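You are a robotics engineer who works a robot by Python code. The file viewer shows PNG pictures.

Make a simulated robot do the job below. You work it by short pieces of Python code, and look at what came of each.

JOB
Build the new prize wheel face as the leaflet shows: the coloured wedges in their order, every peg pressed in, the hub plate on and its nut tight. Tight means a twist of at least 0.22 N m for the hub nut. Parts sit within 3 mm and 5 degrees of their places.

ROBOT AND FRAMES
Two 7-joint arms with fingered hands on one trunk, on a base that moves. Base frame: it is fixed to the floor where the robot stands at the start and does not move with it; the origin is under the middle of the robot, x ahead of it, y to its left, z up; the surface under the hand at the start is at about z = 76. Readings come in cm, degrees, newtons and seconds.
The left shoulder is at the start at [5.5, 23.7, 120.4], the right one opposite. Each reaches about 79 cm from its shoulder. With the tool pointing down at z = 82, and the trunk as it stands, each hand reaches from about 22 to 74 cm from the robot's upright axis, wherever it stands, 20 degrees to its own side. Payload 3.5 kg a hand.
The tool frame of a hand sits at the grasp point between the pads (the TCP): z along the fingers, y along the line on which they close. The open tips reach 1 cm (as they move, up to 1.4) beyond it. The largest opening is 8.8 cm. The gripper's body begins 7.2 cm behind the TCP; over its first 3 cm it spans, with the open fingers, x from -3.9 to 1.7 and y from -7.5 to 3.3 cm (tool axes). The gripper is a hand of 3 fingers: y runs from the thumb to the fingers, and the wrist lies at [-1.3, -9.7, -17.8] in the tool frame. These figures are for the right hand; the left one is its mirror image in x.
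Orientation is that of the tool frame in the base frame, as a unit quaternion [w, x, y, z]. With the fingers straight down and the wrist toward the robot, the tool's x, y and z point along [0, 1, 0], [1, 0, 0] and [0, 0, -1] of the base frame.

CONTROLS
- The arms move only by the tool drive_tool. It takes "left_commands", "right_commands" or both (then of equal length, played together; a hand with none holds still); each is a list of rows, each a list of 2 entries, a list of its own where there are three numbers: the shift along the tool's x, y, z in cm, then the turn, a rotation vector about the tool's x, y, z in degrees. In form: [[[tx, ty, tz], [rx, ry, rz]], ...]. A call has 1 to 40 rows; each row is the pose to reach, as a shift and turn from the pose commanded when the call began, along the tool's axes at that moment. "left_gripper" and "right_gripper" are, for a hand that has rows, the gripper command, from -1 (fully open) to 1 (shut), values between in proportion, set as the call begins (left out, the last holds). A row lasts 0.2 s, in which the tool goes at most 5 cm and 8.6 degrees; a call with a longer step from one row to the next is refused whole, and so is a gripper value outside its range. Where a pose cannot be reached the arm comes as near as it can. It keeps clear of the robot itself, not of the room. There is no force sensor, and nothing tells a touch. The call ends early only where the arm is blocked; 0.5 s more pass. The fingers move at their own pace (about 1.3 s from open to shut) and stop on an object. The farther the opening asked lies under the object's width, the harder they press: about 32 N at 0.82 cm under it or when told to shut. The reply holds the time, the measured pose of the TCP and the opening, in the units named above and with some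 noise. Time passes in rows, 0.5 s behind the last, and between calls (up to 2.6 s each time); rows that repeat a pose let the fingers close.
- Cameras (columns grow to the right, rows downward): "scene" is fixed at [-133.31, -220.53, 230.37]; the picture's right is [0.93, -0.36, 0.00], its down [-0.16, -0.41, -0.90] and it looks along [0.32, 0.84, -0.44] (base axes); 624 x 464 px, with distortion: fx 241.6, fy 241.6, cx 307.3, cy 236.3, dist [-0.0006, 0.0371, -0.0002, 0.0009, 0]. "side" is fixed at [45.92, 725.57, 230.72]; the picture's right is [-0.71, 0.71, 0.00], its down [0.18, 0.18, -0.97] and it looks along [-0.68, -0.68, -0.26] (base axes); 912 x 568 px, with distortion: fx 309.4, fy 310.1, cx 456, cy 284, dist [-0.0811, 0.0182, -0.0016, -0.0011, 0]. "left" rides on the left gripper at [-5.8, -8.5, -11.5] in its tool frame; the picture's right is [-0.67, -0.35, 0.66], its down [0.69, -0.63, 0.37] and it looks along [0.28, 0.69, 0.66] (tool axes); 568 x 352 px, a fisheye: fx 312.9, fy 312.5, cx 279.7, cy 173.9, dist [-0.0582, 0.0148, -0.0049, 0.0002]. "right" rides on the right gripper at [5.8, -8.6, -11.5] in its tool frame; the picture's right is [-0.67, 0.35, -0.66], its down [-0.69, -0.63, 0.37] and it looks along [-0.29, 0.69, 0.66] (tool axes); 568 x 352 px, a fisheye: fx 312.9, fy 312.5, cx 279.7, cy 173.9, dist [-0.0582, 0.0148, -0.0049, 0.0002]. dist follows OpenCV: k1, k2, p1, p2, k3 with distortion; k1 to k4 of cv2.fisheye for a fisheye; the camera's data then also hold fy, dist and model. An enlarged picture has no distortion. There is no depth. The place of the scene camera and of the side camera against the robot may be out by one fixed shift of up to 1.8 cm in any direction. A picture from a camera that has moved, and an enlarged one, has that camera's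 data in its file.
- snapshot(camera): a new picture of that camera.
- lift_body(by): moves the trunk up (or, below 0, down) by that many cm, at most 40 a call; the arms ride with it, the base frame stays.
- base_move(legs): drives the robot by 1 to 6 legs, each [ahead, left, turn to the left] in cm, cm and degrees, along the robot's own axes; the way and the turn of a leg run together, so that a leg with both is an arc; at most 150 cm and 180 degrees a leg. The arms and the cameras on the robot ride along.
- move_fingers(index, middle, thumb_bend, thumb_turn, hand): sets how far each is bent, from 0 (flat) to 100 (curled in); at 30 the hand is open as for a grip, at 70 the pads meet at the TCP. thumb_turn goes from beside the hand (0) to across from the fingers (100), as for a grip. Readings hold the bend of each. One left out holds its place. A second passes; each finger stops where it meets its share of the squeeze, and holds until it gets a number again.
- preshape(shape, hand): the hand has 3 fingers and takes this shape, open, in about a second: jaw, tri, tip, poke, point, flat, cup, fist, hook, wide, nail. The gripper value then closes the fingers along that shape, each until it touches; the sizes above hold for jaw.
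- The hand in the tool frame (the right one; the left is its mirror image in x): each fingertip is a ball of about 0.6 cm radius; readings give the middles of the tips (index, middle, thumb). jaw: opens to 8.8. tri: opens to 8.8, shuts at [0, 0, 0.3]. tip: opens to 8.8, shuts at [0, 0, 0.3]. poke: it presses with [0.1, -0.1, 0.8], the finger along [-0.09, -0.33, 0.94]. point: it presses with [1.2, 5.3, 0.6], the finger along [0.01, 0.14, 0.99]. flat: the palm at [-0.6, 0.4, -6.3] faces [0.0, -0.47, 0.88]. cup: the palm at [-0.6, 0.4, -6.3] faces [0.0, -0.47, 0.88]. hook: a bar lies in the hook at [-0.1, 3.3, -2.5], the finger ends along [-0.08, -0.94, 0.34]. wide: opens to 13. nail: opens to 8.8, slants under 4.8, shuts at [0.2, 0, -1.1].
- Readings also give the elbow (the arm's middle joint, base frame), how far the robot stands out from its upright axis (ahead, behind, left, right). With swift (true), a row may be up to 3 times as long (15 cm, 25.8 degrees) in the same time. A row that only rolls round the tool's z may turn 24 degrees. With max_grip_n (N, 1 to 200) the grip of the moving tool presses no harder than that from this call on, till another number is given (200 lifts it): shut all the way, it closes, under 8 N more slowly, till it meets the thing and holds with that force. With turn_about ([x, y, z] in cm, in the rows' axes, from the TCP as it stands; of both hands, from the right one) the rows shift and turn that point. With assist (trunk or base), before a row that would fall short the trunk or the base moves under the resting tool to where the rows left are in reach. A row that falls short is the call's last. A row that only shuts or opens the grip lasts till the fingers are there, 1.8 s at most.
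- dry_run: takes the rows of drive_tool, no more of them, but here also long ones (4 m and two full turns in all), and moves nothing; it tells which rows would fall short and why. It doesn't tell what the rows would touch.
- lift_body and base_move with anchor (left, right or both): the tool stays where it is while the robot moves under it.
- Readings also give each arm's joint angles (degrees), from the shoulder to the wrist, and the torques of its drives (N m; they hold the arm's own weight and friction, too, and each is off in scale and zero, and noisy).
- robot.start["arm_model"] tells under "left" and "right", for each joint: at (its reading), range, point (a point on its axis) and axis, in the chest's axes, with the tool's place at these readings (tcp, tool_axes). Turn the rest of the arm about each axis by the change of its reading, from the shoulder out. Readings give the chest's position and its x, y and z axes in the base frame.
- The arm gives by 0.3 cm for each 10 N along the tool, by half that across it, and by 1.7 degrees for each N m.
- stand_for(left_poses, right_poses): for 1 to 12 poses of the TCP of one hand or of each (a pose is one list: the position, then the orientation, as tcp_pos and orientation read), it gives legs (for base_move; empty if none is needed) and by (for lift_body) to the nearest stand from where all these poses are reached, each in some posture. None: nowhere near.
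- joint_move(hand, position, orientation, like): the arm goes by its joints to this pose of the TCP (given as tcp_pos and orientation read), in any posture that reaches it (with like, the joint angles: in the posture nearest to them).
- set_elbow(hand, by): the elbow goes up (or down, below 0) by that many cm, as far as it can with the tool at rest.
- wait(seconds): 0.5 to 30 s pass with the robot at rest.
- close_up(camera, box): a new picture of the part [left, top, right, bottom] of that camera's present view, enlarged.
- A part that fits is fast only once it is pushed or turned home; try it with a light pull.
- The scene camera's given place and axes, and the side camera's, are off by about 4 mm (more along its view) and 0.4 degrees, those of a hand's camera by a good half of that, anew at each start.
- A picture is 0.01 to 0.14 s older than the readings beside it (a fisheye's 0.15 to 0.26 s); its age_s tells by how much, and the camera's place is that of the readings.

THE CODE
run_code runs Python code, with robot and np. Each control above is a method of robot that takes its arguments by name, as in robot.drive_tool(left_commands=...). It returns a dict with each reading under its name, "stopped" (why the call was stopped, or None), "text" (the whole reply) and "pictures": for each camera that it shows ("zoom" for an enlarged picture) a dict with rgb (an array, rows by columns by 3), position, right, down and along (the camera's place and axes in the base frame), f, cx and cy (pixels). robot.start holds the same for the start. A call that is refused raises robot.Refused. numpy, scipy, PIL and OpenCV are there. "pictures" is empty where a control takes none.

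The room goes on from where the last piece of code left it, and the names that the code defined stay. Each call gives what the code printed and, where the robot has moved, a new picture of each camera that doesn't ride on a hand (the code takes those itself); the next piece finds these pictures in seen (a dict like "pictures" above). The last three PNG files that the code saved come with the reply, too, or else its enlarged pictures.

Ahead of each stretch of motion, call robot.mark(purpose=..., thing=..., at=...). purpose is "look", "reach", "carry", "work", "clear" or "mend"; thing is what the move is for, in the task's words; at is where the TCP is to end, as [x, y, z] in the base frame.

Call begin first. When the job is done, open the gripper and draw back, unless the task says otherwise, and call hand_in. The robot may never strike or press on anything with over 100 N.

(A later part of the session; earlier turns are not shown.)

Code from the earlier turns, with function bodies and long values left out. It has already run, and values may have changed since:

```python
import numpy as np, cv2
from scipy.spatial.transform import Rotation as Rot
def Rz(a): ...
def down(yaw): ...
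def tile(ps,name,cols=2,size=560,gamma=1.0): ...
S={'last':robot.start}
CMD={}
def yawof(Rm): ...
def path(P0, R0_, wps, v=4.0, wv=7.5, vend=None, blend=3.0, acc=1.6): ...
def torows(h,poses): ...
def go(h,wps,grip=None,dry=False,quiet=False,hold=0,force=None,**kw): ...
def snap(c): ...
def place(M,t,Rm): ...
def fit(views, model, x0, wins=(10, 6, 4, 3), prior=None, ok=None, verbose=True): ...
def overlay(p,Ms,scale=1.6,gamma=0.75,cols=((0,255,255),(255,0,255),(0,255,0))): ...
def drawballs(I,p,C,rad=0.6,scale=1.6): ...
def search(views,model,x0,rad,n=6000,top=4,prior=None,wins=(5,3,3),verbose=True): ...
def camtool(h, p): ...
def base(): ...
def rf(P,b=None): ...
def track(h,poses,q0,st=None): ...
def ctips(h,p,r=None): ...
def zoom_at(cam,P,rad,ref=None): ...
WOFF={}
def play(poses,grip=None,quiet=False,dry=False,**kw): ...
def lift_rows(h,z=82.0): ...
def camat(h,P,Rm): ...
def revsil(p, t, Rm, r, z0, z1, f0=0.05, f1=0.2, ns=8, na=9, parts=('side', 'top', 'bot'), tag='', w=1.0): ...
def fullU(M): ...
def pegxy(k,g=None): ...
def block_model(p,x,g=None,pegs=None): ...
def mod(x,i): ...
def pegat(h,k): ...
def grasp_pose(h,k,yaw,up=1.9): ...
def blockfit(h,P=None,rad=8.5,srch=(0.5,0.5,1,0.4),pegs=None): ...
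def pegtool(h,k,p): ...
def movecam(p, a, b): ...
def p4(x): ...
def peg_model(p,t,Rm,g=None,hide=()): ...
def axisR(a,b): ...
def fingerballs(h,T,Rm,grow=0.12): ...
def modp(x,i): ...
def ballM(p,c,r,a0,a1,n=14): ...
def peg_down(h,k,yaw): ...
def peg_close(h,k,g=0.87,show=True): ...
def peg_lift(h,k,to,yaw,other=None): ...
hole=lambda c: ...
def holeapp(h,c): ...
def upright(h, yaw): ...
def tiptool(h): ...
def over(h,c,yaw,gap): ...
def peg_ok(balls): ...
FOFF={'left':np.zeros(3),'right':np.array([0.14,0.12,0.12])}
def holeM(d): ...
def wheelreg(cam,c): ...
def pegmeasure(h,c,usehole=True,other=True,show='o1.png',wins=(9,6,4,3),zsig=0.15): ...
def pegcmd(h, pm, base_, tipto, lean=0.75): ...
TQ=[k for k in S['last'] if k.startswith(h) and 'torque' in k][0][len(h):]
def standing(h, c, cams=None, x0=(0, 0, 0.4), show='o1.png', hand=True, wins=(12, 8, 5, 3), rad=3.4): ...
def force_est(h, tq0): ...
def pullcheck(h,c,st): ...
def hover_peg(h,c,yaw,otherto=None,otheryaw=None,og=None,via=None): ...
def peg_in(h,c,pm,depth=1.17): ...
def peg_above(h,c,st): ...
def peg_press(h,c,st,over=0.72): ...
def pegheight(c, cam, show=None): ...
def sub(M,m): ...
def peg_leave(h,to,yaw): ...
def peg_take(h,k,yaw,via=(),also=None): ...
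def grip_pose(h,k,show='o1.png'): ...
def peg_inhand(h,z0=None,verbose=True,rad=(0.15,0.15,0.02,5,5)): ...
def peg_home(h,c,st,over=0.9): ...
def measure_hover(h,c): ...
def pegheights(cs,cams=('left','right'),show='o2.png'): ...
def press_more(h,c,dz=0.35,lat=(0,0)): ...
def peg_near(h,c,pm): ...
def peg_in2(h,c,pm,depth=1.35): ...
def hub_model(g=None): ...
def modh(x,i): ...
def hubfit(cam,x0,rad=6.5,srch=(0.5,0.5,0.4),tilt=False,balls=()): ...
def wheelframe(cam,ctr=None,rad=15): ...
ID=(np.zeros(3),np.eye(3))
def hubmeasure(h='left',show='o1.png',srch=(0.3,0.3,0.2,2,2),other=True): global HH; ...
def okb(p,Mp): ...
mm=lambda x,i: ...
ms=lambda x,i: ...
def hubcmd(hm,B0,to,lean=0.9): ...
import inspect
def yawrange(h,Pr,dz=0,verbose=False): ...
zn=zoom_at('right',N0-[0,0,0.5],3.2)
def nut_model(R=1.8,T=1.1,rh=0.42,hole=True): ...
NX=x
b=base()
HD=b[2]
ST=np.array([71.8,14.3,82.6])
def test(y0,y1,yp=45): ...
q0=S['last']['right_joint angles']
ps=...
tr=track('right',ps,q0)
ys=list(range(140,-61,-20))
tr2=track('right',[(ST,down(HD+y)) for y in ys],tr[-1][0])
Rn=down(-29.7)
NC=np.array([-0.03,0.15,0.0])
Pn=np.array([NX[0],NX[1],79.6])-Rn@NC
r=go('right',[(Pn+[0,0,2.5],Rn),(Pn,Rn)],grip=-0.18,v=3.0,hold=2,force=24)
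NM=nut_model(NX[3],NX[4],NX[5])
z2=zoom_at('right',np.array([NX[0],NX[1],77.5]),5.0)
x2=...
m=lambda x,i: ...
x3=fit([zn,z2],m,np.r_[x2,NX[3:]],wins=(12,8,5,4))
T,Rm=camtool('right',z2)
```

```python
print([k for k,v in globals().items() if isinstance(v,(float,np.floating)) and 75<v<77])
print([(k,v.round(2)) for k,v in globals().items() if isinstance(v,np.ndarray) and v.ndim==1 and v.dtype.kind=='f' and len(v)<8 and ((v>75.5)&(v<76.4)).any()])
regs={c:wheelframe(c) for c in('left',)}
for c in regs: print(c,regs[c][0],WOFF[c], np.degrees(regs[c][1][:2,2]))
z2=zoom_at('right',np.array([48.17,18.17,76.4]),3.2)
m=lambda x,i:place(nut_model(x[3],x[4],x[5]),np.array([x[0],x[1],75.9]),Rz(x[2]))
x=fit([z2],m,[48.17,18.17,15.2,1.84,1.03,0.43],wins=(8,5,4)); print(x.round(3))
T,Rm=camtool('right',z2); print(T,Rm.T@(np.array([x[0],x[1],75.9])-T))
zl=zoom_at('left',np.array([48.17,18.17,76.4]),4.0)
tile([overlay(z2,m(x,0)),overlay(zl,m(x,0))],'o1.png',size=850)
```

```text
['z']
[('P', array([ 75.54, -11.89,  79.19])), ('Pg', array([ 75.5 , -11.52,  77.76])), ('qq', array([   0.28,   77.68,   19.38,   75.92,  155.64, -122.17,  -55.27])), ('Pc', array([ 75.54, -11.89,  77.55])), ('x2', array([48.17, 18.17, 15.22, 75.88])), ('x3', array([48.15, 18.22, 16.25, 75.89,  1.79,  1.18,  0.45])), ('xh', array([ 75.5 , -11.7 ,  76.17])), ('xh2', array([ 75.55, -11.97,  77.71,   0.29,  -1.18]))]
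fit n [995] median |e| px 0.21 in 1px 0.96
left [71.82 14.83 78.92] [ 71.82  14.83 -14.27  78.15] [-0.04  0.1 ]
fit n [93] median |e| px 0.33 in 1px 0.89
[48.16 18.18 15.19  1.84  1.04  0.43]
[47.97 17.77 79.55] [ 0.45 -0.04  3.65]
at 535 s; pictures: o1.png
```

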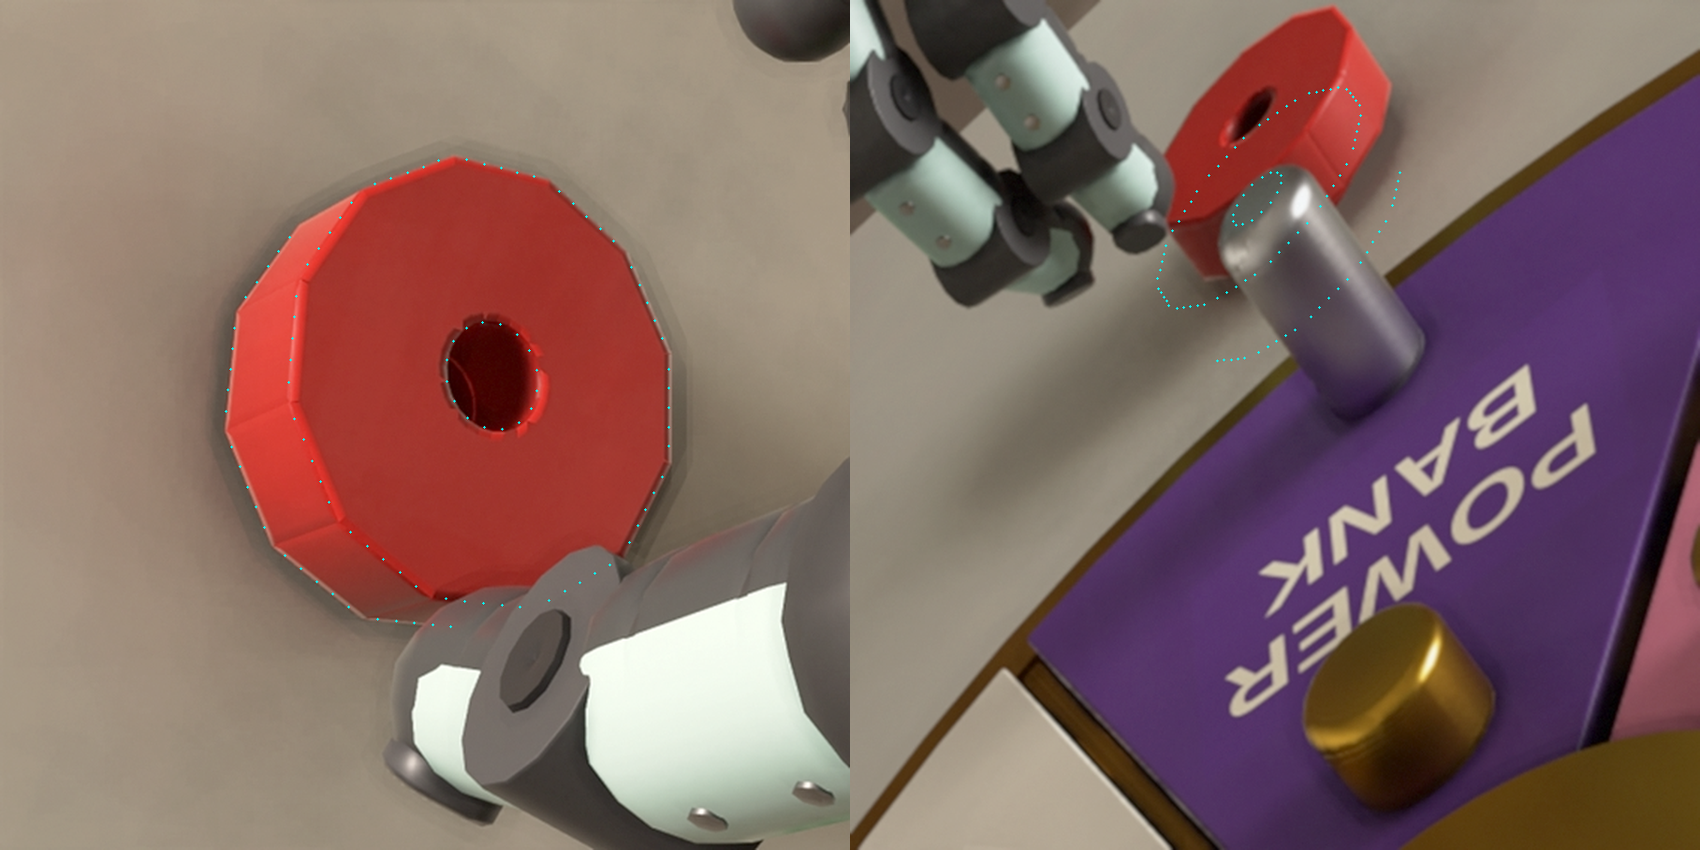

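```python
NM=nut_model(1.81,1.02,0.425)
def nutfit(p,x0,srch=(0.4,0.4,3,0.3),ok=None):
    m=lambda x,i:place(NM,np.array([x[0],x[1],x[3]]),Rz(x[2]))
    x=search([p],m,x0,srch,n=3000,verbose=False); x=fit([p],m,x,wins=(3,2.5),ok=ok); return x,m(x,0)
xn,_=nutfit(z2,[48.1,18.1,15.2,76.15]); loc=Rm.T@(np.array([xn[0],xn[1],xn[3]])-T); print(xn,loc)
Pg=CMD['right'][0]+Rn@np.r_[(loc-NC)[:2],0]; Pg[2]=77.15; print(Pg)
tq0=np.array(S['last']['right'+TQ])
robot.mark(purpose='reach',thing='hub nut',at=[float(a) for a in Pg])
r=go('right',[(Pg+[0,0,1.0],Rn),(Pg,Rn)],v=1.0,acc=0.8,blend=0.6,hold=1)
print(force_est('right',tq0),r['right_fingertips'])
z3=zoom_at('right',np.array([xn[0],xn[1],77.0]),4.5); x4,Mo=nutfit(z3,xn); T,Rm=camtool('right',z3); print(x4,Rm.T@(np.array([x4[0],x4[1],x4[3]])-T))
tile([overlay(z3,Mo),zoom_at('left',np.array([47.5,18,78]),5)['rgb']],'o1.png',size=850)
```

```text
fit n [92] median |e| px 0.32 in 1px 0.93
[48.08 18.33 15.33 76.15] [ 0.54 -0.19  3.4 ]
[47.56 18.45 77.15]
right tcp [47.77 18.35 77.28] yaw -29.9 tilt [-0.16  0.04] | meas-cmd [ 0.21 -0.1   0.13] [ 0.04  0.16 -0.2 ] | w 5.24 elbow [35.46, 50.92, 98.24]
t 536.5 stopped None base [87.83, 65.83, -105.2]
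[-0.37  1.31  0.93] [[0.46, 3.17, 0.33], [-0.99, 3.2, 0.35], [0.07, -3.13, 0.36]]
fit n [82] median |e| px 0.30 in 1px 0.96
[48.   18.19 14.73 76.24] [0.06 0.22 0.94]
at 537 s; pictures: scene, side, o1.png
```

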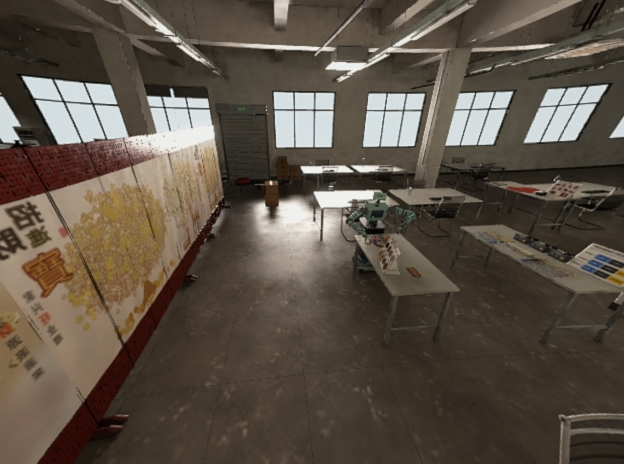

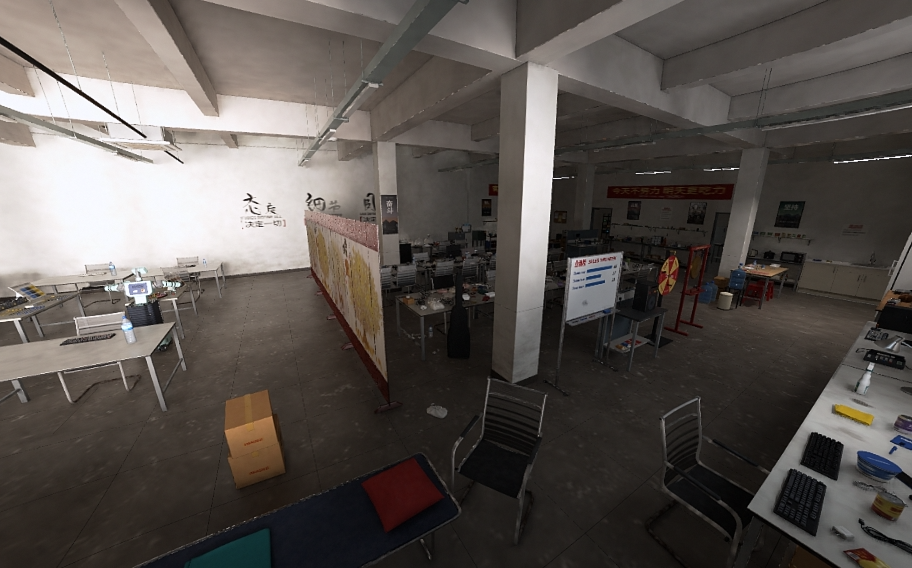

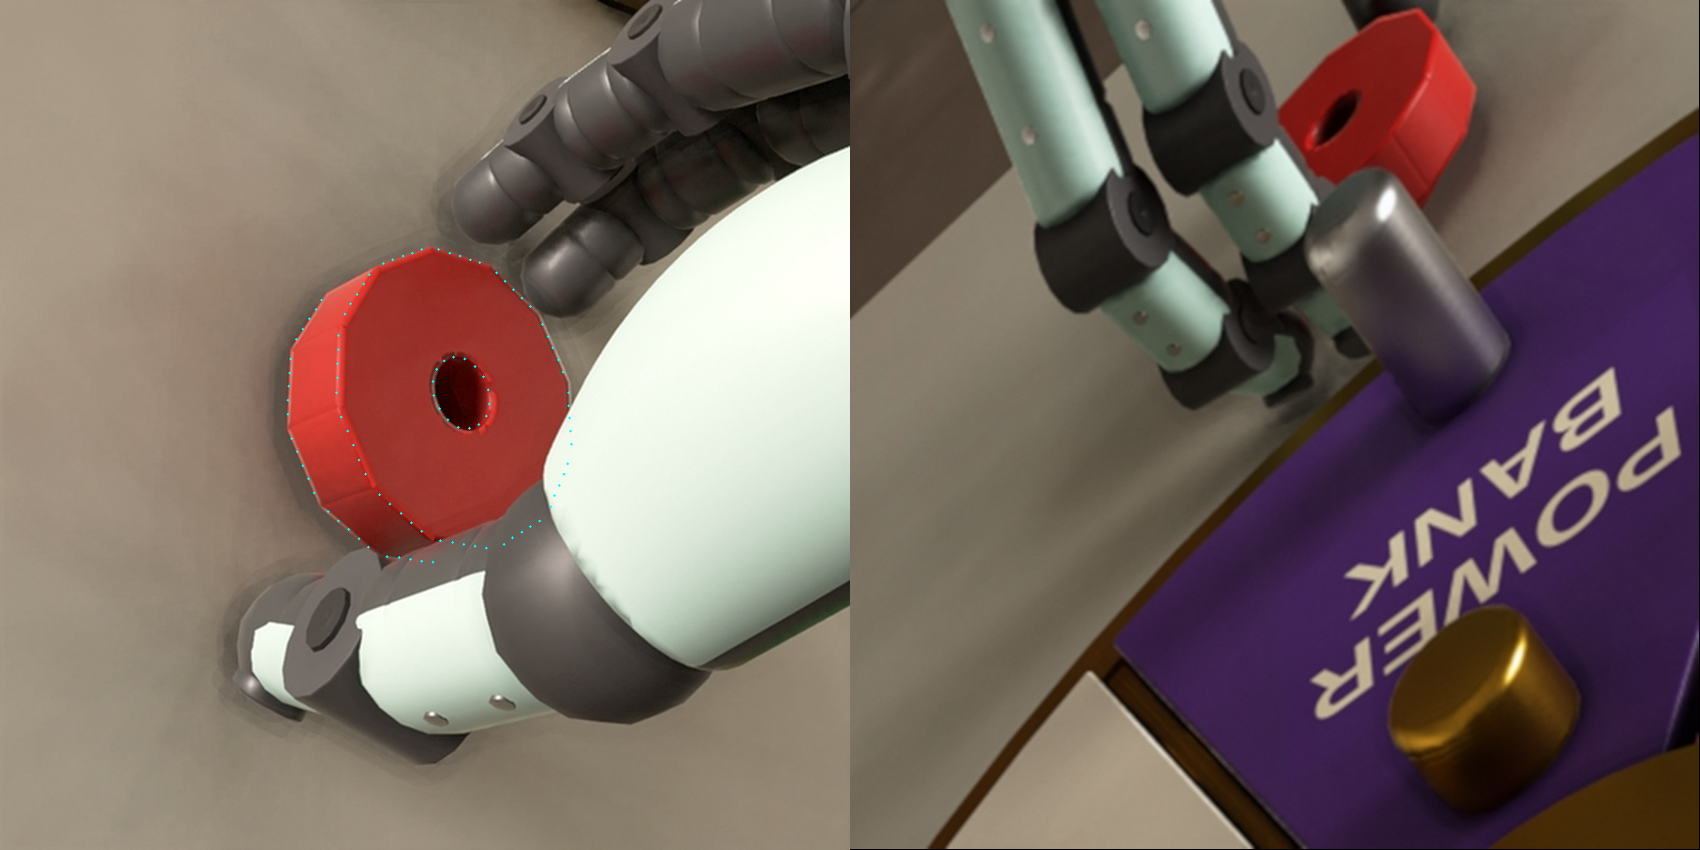

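```python
r=play({'right':[CMD['right']]},grip={'right':0.46},max_grip_n=24)
print(r['right_fingertips'],r['right_bend'],force_est('right',tq0))
def okf(h,p):
    T,Rm=camtool(h,p); balls=fingerballs(h,T+Rm@FOFF[h],Rm)
    def ok(p,Mp):
        o=np.asarray(p['position']); D=Mp['P']-o; L=np.linalg.norm(D,axis=1); D=D/L[:,None]; keep=np.ones(len(L),bool)
        for c,r in balls:
            s=D@(c-o); keep&=~((np.linalg.norm(o+D*s[:,None]-c,axis=1)<r)&(s<L+0.5))
        return keep
    return ok
z3=zoom_at('right',np.array([xn[0],xn[1],77.0]),4.0); T,Rm=camtool('right',z3)
m=lambda x,i:place(NM,x[:3],axisR(x[4],x[5])@Rz(x[3]))
x=search([z3],m,[x4[0],x4[1],x4[3],x4[2],0,0],(0.3,0.3,0.2,8,3,3),n=4000,verbose=False); x=fit([z3],m,x,wins=(3,2.5),ok=okf('right',z3)); print(x)
NH=(Rm.T@(x[:3]-T),Rm.T@axisR(x[4],x[5])@Rz(x[3])); print(NH[0])
tile([overlay(z3,m(x,0)),zoom_at('left',np.array([47.5,18,78]),5)['rgb']],'o1.png',size=850)
```

```text
right tcp [47.78 18.36 77.28] yaw -29.9 tilt [-0.16  0.04] | meas-cmd [ 0.22 -0.09  0.13] [ 0.04  0.16 -0.2 ] | w 2.71 elbow [35.46, 50.92, 98.24]
t 537.8 stopped None base [87.83, 65.83, -105.2]
[[0.47, 2.0, 0.33], [-0.89, 1.8, 0.27], [0.05, -2.09, 0.23]] [57.0, 59.0, 56.0, 100.0] [-0.15 -0.01  0.23]
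fit n [68] median |e| px 0.37 in 1px 0.82
[47.99 18.53 76.58 11.97  1.76  0.81]
[0.34 0.04 0.6 ]
at 538 s; pictures: scene, side, o1.png
```

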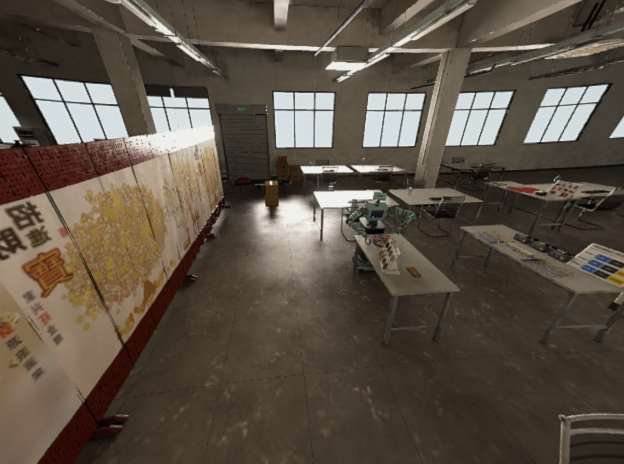

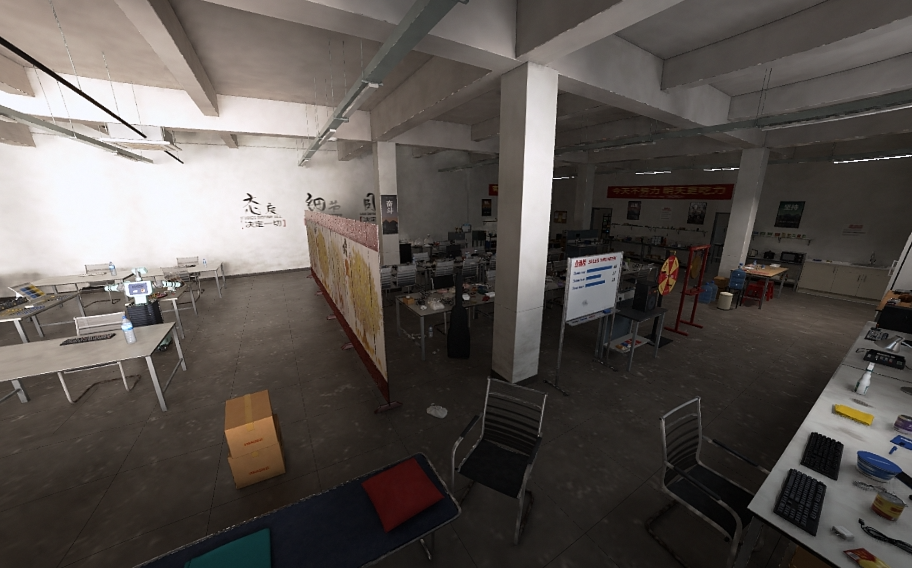

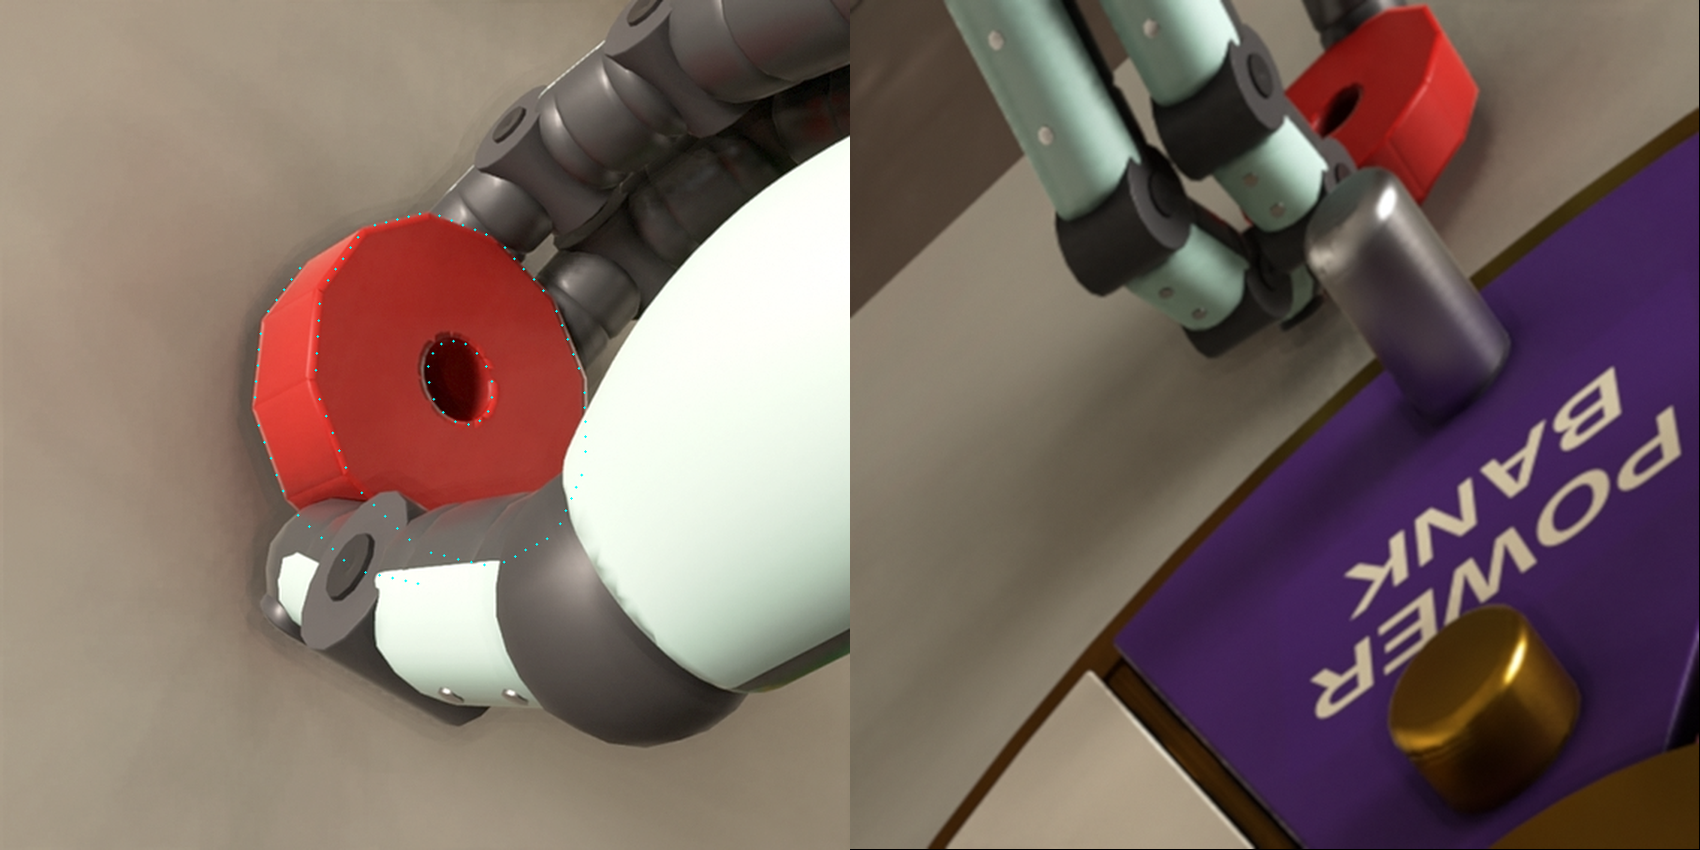

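```python
Y0=45.0; Y1=-135.0
P0,R0=CMD['right']; Rs=down(Y0); Ph=np.array([71.8,14.75,84.2])-Rs@np.array([0.1,0.1,0])
wps=[(P0+[0,0,2.0],R0),(P0+[1.5,0,8.0],down(-22)),(Ph+[-2,0,1.6],down(Y0-4)),(Ph,Rs)]
ps=path(P0,R0,wps,v=3.5,blend=2.0,acc=1.2); ps+=[ps[-1]]*2
print([(np.round(p[0],1).tolist(),round(yawof(p[1]))) for p in ps]); play({'right':ps},dry=True)
robot.mark(purpose='carry',thing='hub nut',at=[float(Ph[0]),float(Ph[1]),82.8])
r=play({'right':ps}); print(r['right_joint angles'],r['right_fingertips'])
tile([snap('right')['rgb'],snap('left')['rgb'],zoom_at('right',[71.8,14.7,82.5],4.5)['rgb'],zoom_at('left',[71.8,14.7,82.5],4.5)['rgb']],'o1.png',size=800)
```

```text
[([47.6, 18.5, 78.5], -30), ([48.0, 18.5, 81.0], -27), ([48.9, 18.4, 84.0], -23), ([50.7, 18.1, 85.2], -17), ([53.1, 17.7, 85.3], -10), ([55.5, 17.3, 85.4], -2), ([57.9, 16.8, 85.4], 5), ([60.3, 16.4, 85.5], 12), ([62.7, 15.9, 85.6], 19), ([65.0, 15.5, 85.7], 27), ([67.4, 15.1, 85.7], 34), ([69.4, 14.7, 85.6], 40), ([70.9, 14.6, 85.0], 43), ([71.8, 14.6, 84.2], 45), ([71.8, 14.6, 84.2], 45), ([71.8, 14.6, 84.2], 45)]
16 rows: every row is in reach
right tcp [71.92 14.48 84.09] yaw 44.8 tilt [-0.47  0.07] | meas-cmd [ 0.12 -0.13 -0.11] [ 0.07  0.47 -0.18] | w 2.7 elbow [53.93, 33.18, 101.67]
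t 542.1 stopped None base [87.83, 65.83, -105.2]
[89.2, 23.3, -57.9, 53.5, 152.5, -126.4, -55.3] [[0.51, 2.03, 0.48], [-0.89, 1.8, 0.27], [0.01, -2.23, 0.19]]
at 542 s; pictures: scene, side, o1.png
```

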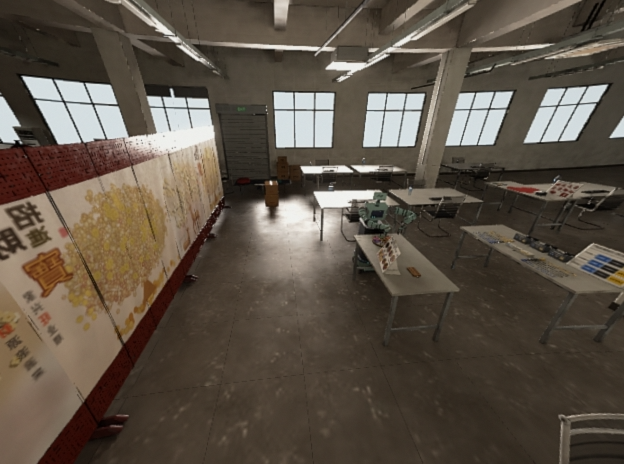

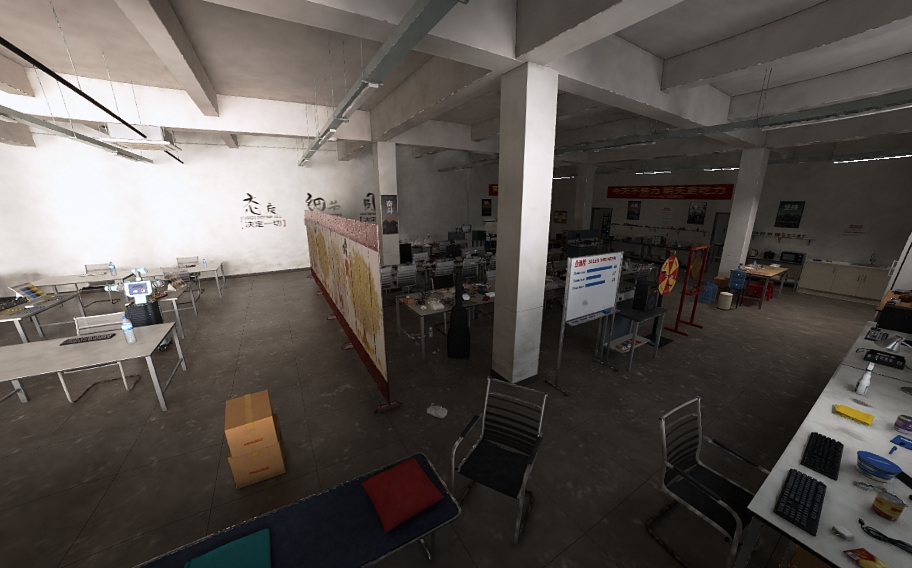

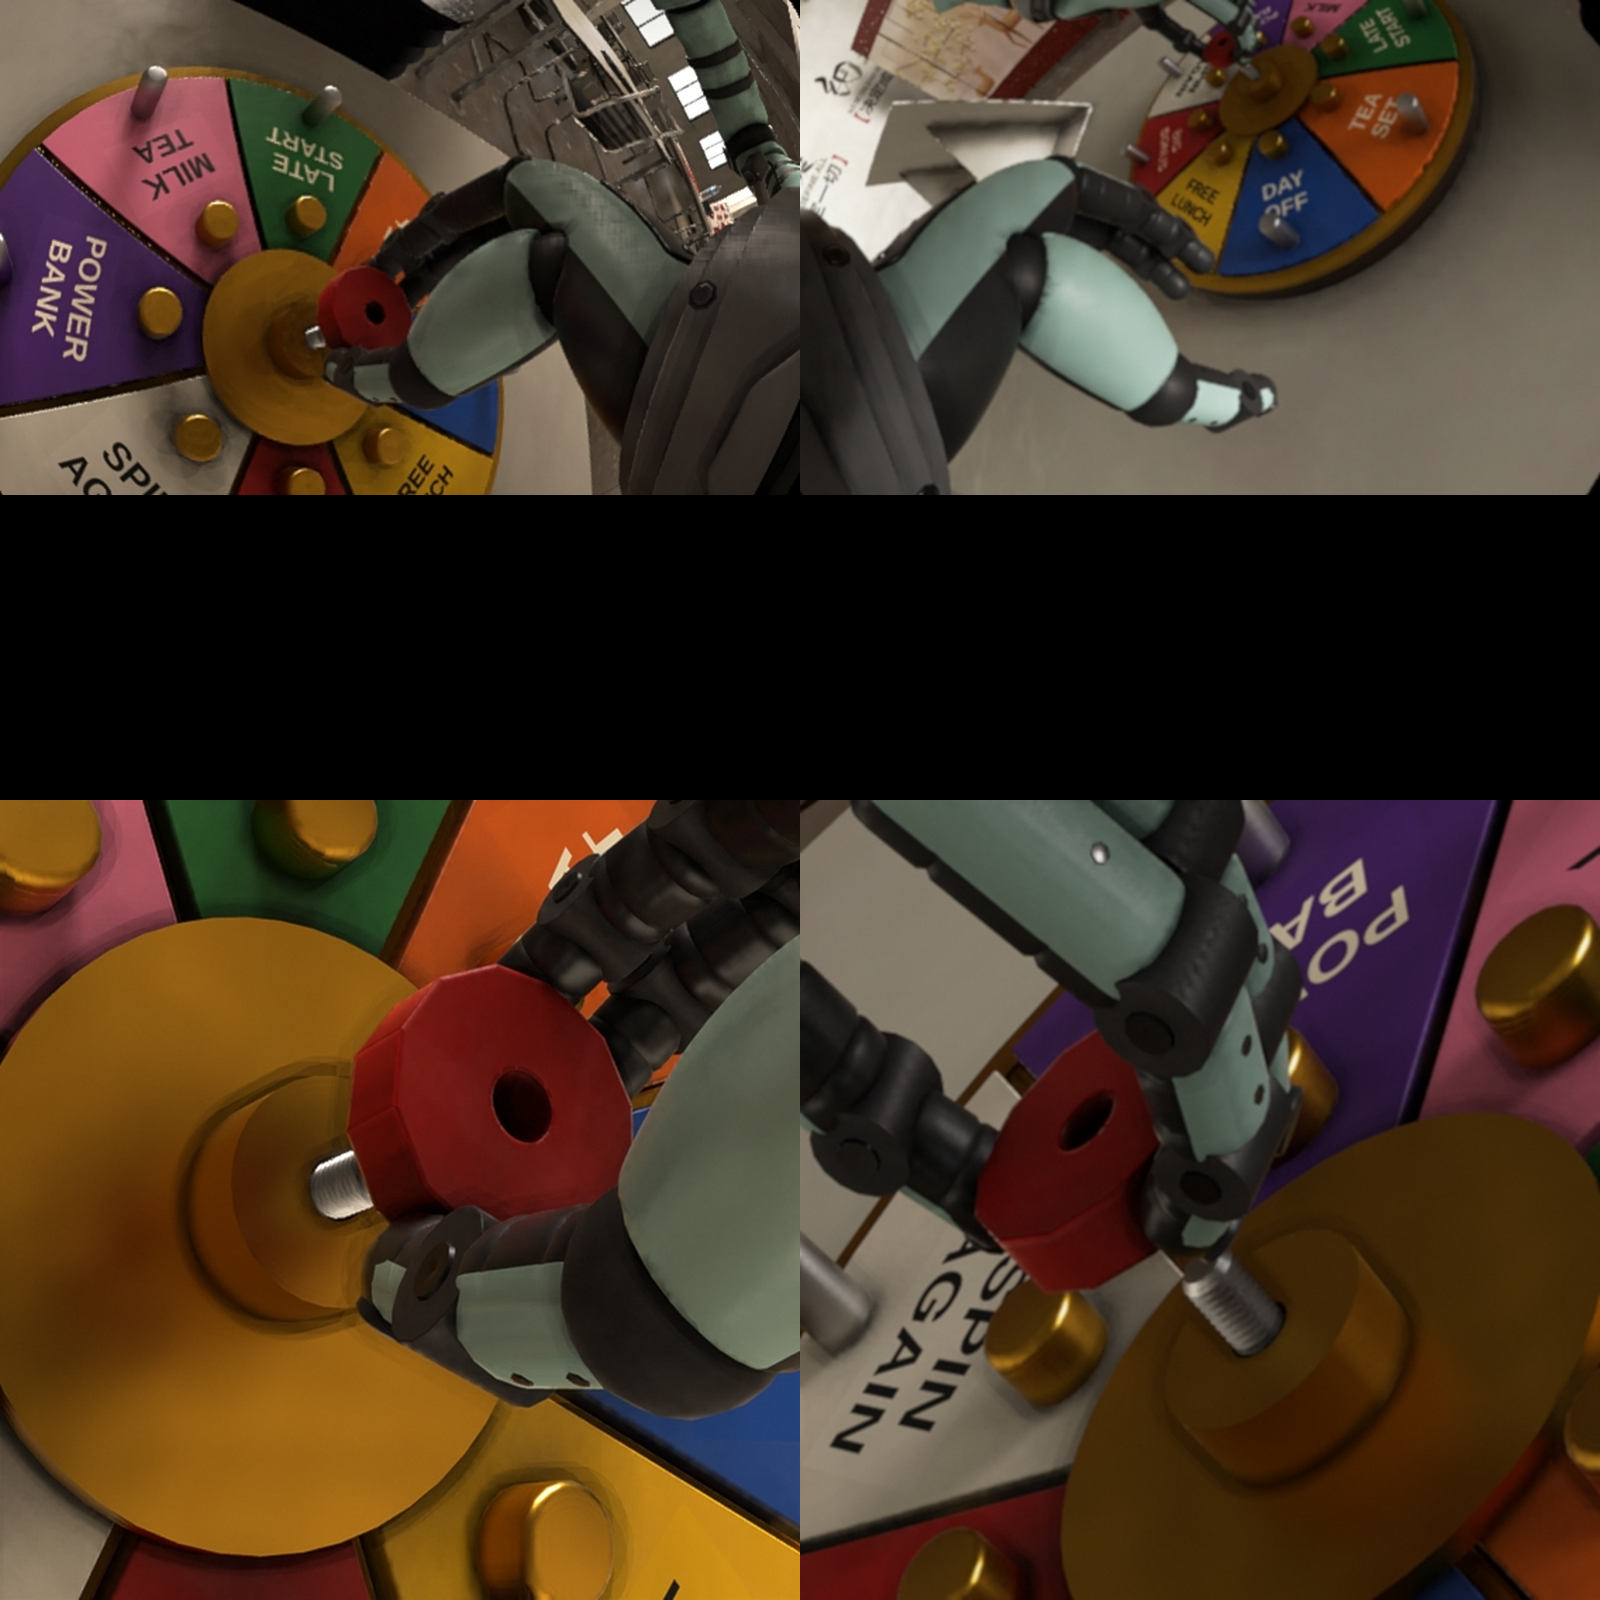

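```python
def nutviews(zc,rad=4.2,cams=('right','left')):
    V=[];Wn={}
    for cam in cams:
        reg=wheelframe(cam); Wn[cam]=WOFF[cam].copy(); V.append(movecam(zoom_at(cam,reg[0]+[0,0,zc],rad),reg,ID))
    return V,Wn
def ballok(V,h='right'):
    T,Rm=camtool(h,V[0]); balls=fingerballs(h,T+Rm@FOFF[h],Rm)
    def ok(p,Mp):
        o=np.asarray(p['position']); D=Mp['P']-o; L=np.linalg.norm(D,axis=1); D=D/L[:,None]; keep=np.ones(len(L),bool)
        for c,r in balls:
            s=D@(c-o); keep&=~((np.linalg.norm(o+D*s[:,None]-c,axis=1)<r)&(s<L+0.3))
        return keep
    return ok,T,Rm
def nutmeasure(show='o1.png',srch=(0.3,0.3,0.3,8,3,3),guess=None):
    global NH
    V,Wn=nutviews(CMD['right'][0][2]-78.9-0.5); ok,T,Rm=ballok(V)
    t0,A0=(T+Rm@NH[0],Rm@NH[1]) if guess is None else guess
    m=lambda x,i:place(NM,t0+x[:3],axisR(x[4],x[5])@Rz(x[3])@A0)
    x=search(V,m,np.zeros(6),srch,n=4000,verbose=False); x=fit(V,m,x,wins=(4,3,2.5),ok=ok)
    t=t0+x[:3]; A=axisR(x[4],x[5])@Rz(x[3])@A0; NH=(Rm.T@(t-T),Rm.T@A); ang=np.degrees(np.arctan2(A[1,0],A[0,0]))
    print('nut underside',t,'lean',np.degrees(A[:2,2]),'angle %.1f'%ang,'| in tool',NH[0],'| TCP',T,'| wheel',Wn['left'])
    if show: tile([overlay(v,m(x,i),gamma=0.6) for i,v in enumerate(V)],show,size=850)
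    return dict(tip=t,ax=A[:,2],A=A,ang=ang,T=T,Rm=Rm,V=V,W=Wn,cmd=CMD['right'])
nm=nutmeasure(); print(nm['W'])
```

```text
fit n [1021] median |e| px 0.17 in 1px 0.96
fit n [972] median |e| px 0.25 in 1px 0.94
fit n [70, 59] median |e| px 0.32 in 1px 0.84
nut underside [0.12 0.01 4.78] lean [-0.48  2.46] angle 85.2 | in tool [0.26 0.12 0.81] | TCP [ 0.22 -0.26  5.59] | wheel [ 72.01  14.79 -14.05  78.32]
{'right': array([ 71.7 ,  14.81, -14.62,  77.88]), 'left': array([ 72.01,  14.79, -14.05,  78.32])}
at 542 s; pictures: o1.png
```

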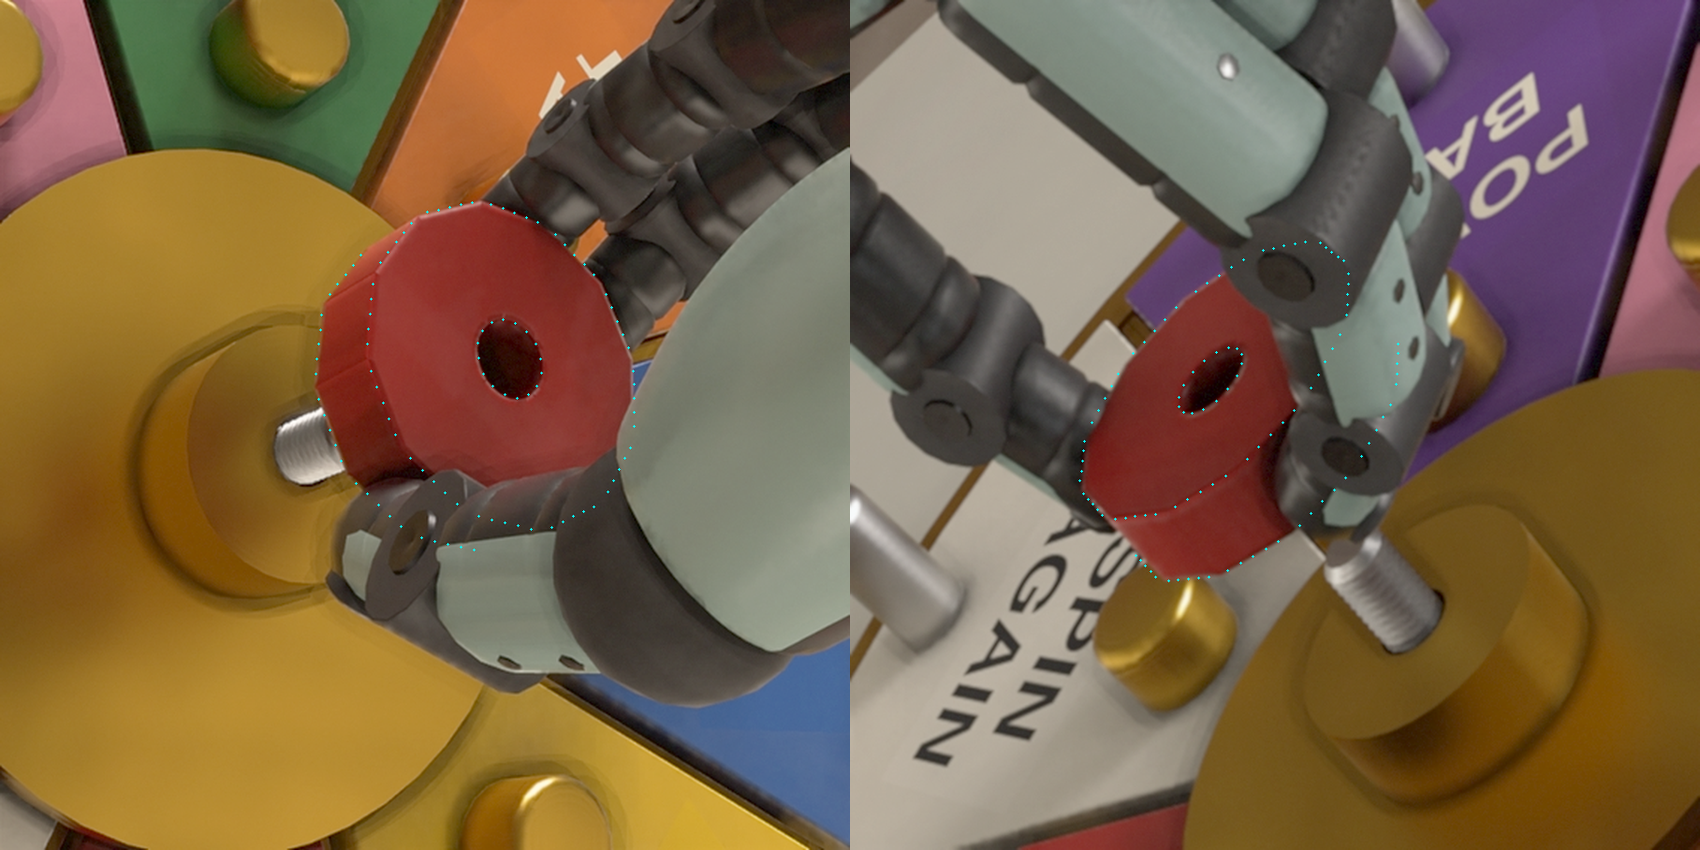

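```python
def nutcmd(nm,to,lean=0.9):
    P,Rm=nm['cmd']; D=Rot.from_rotvec(lean*np.cross(nm['ax'],[0,0,1.])).as_matrix(); arm=Rm@(NH[0]-FOFF['right'])
    return P+arm+(np.asarray(to,float)-nm['tip'])-D@arm,D@Rm
b_=nutcmd(nm,[0,0,3.25]); print(b_[0])
robot.mark(purpose='carry',thing='hub nut',at=[float(a) for a in b_[0]])
r=go('right',[b_],v=0.6,acc=0.5,vend=0.25,hold=2); tq0=np.array(r['right'+TQ])
nm=nutmeasure(srch=(0.2,0.2,0.2,3,2,2))
```

```text
[71.69 14.57 82.67]
right tcp [71.87 14.51 82.81] yaw 44.8 tilt [-0.78  2.31] | meas-cmd [ 0.18 -0.06  0.14] [ 0.09  0.35 -0.17] | w 2.7 elbow [55.33, 33.12, 101.2]
t 543.2 stopped None base [87.83, 65.83, -105.2]
fit n [980] median |e| px 0.17 in 1px 0.94
fit n [972] median |e| px 0.25 in 1px 0.95
fit n [72, 59] median |e| px 0.46 in 1px 0.74
nut underside [-0.04 -0.05  3.3 ] lean [-0.31  0.17] angle 85.4 | in tool [0.26 0.11 0.8 ] | TCP [ 0.07 -0.35  4.09] | wheel [ 71.99  14.79 -14.07  78.31]
at 543 s; pictures: scene, side, o1.png
```

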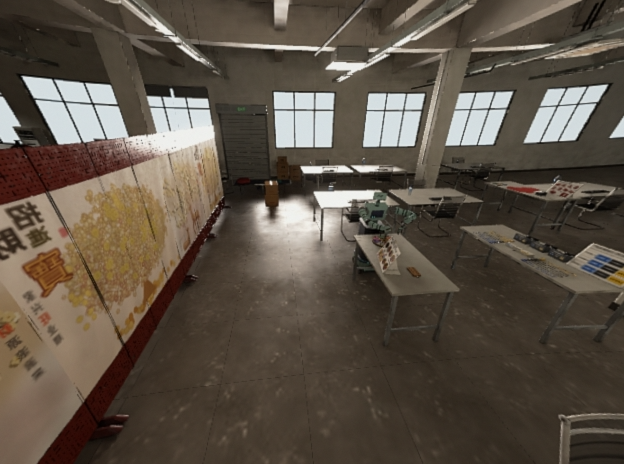

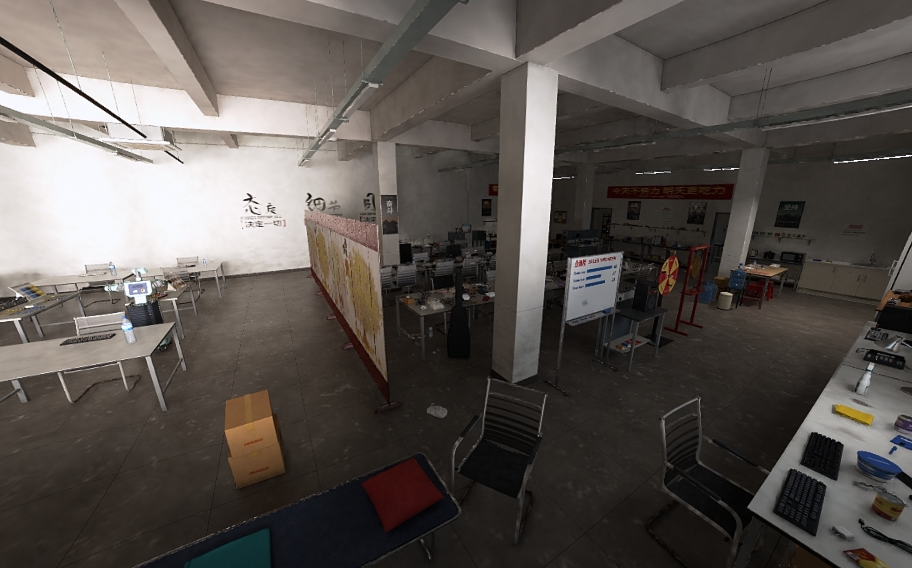

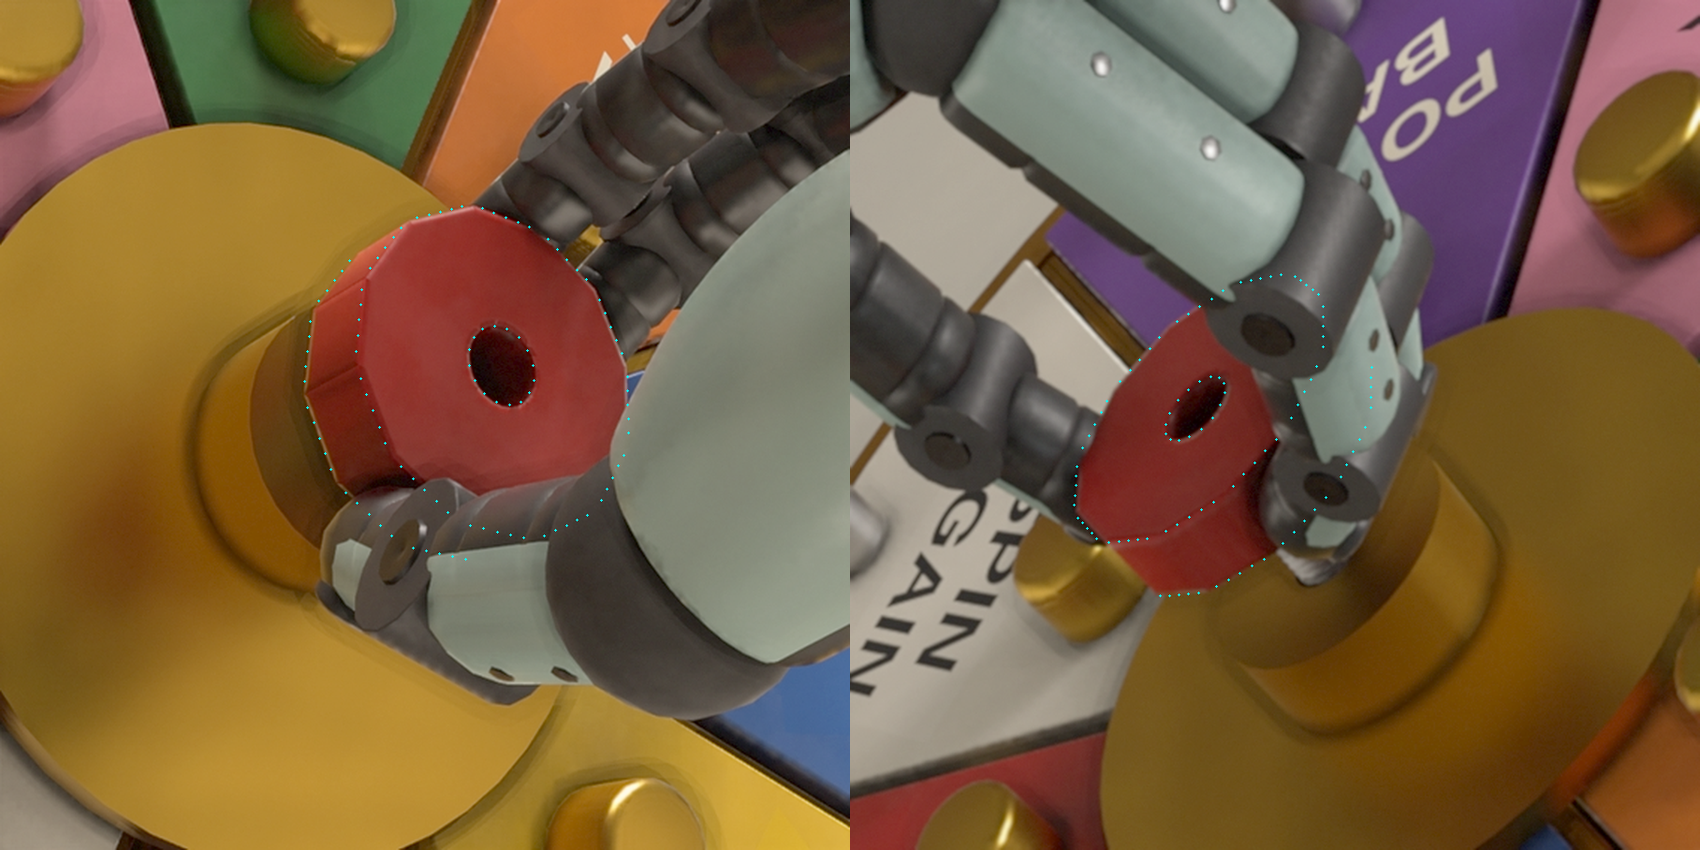

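```python
b_=nutcmd(nm,[0,0,2.72],lean=0.5)
robot.mark(purpose='carry',thing='hub nut',at=[float(a) for a in b_[0]])
r=go('right',[(b_[0]+[0,0,0.4],b_[1]),b_],v=0.2,acc=0.3,vend=0.15,hold=1,blend=0.05); print(force_est('right',tq0),r['right_fingertips'])
nm=nutmeasure(srch=(0.2,0.2,0.25,3,2,2))
```

```text
right tcp [71.86 14.41 82.18] yaw 44.8 tilt [-0.78  2.31] | meas-cmd [ 0.13 -0.21  0.09] [ 0.01  0.2  -0.17] | w 2.7 elbow [55.65, 33.05, 100.68]
t 544.1 stopped None base [87.83, 65.82, -105.2]
[-0.24 -1.4  -0.36] [[0.49, 1.87, 0.42], [-0.89, 1.8, 0.27], [0.01, -2.23, 0.19]]
fit n [982] median |e| px 0.16 in 1px 0.95
fit n [984] median |e| px 0.25 in 1px 0.94
fit n [71, 61] median |e| px 0.54 in 1px 0.73
nut underside [-0.06 -0.03  2.79] lean [0.01 0.32] angle 85.5 | in tool [0.25 0.07 0.78] | TCP [ 0.07 -0.29  3.56] | wheel [ 71.97  14.78 -14.12  78.28]
at 544 s; pictures: scene, side, o1.png
```

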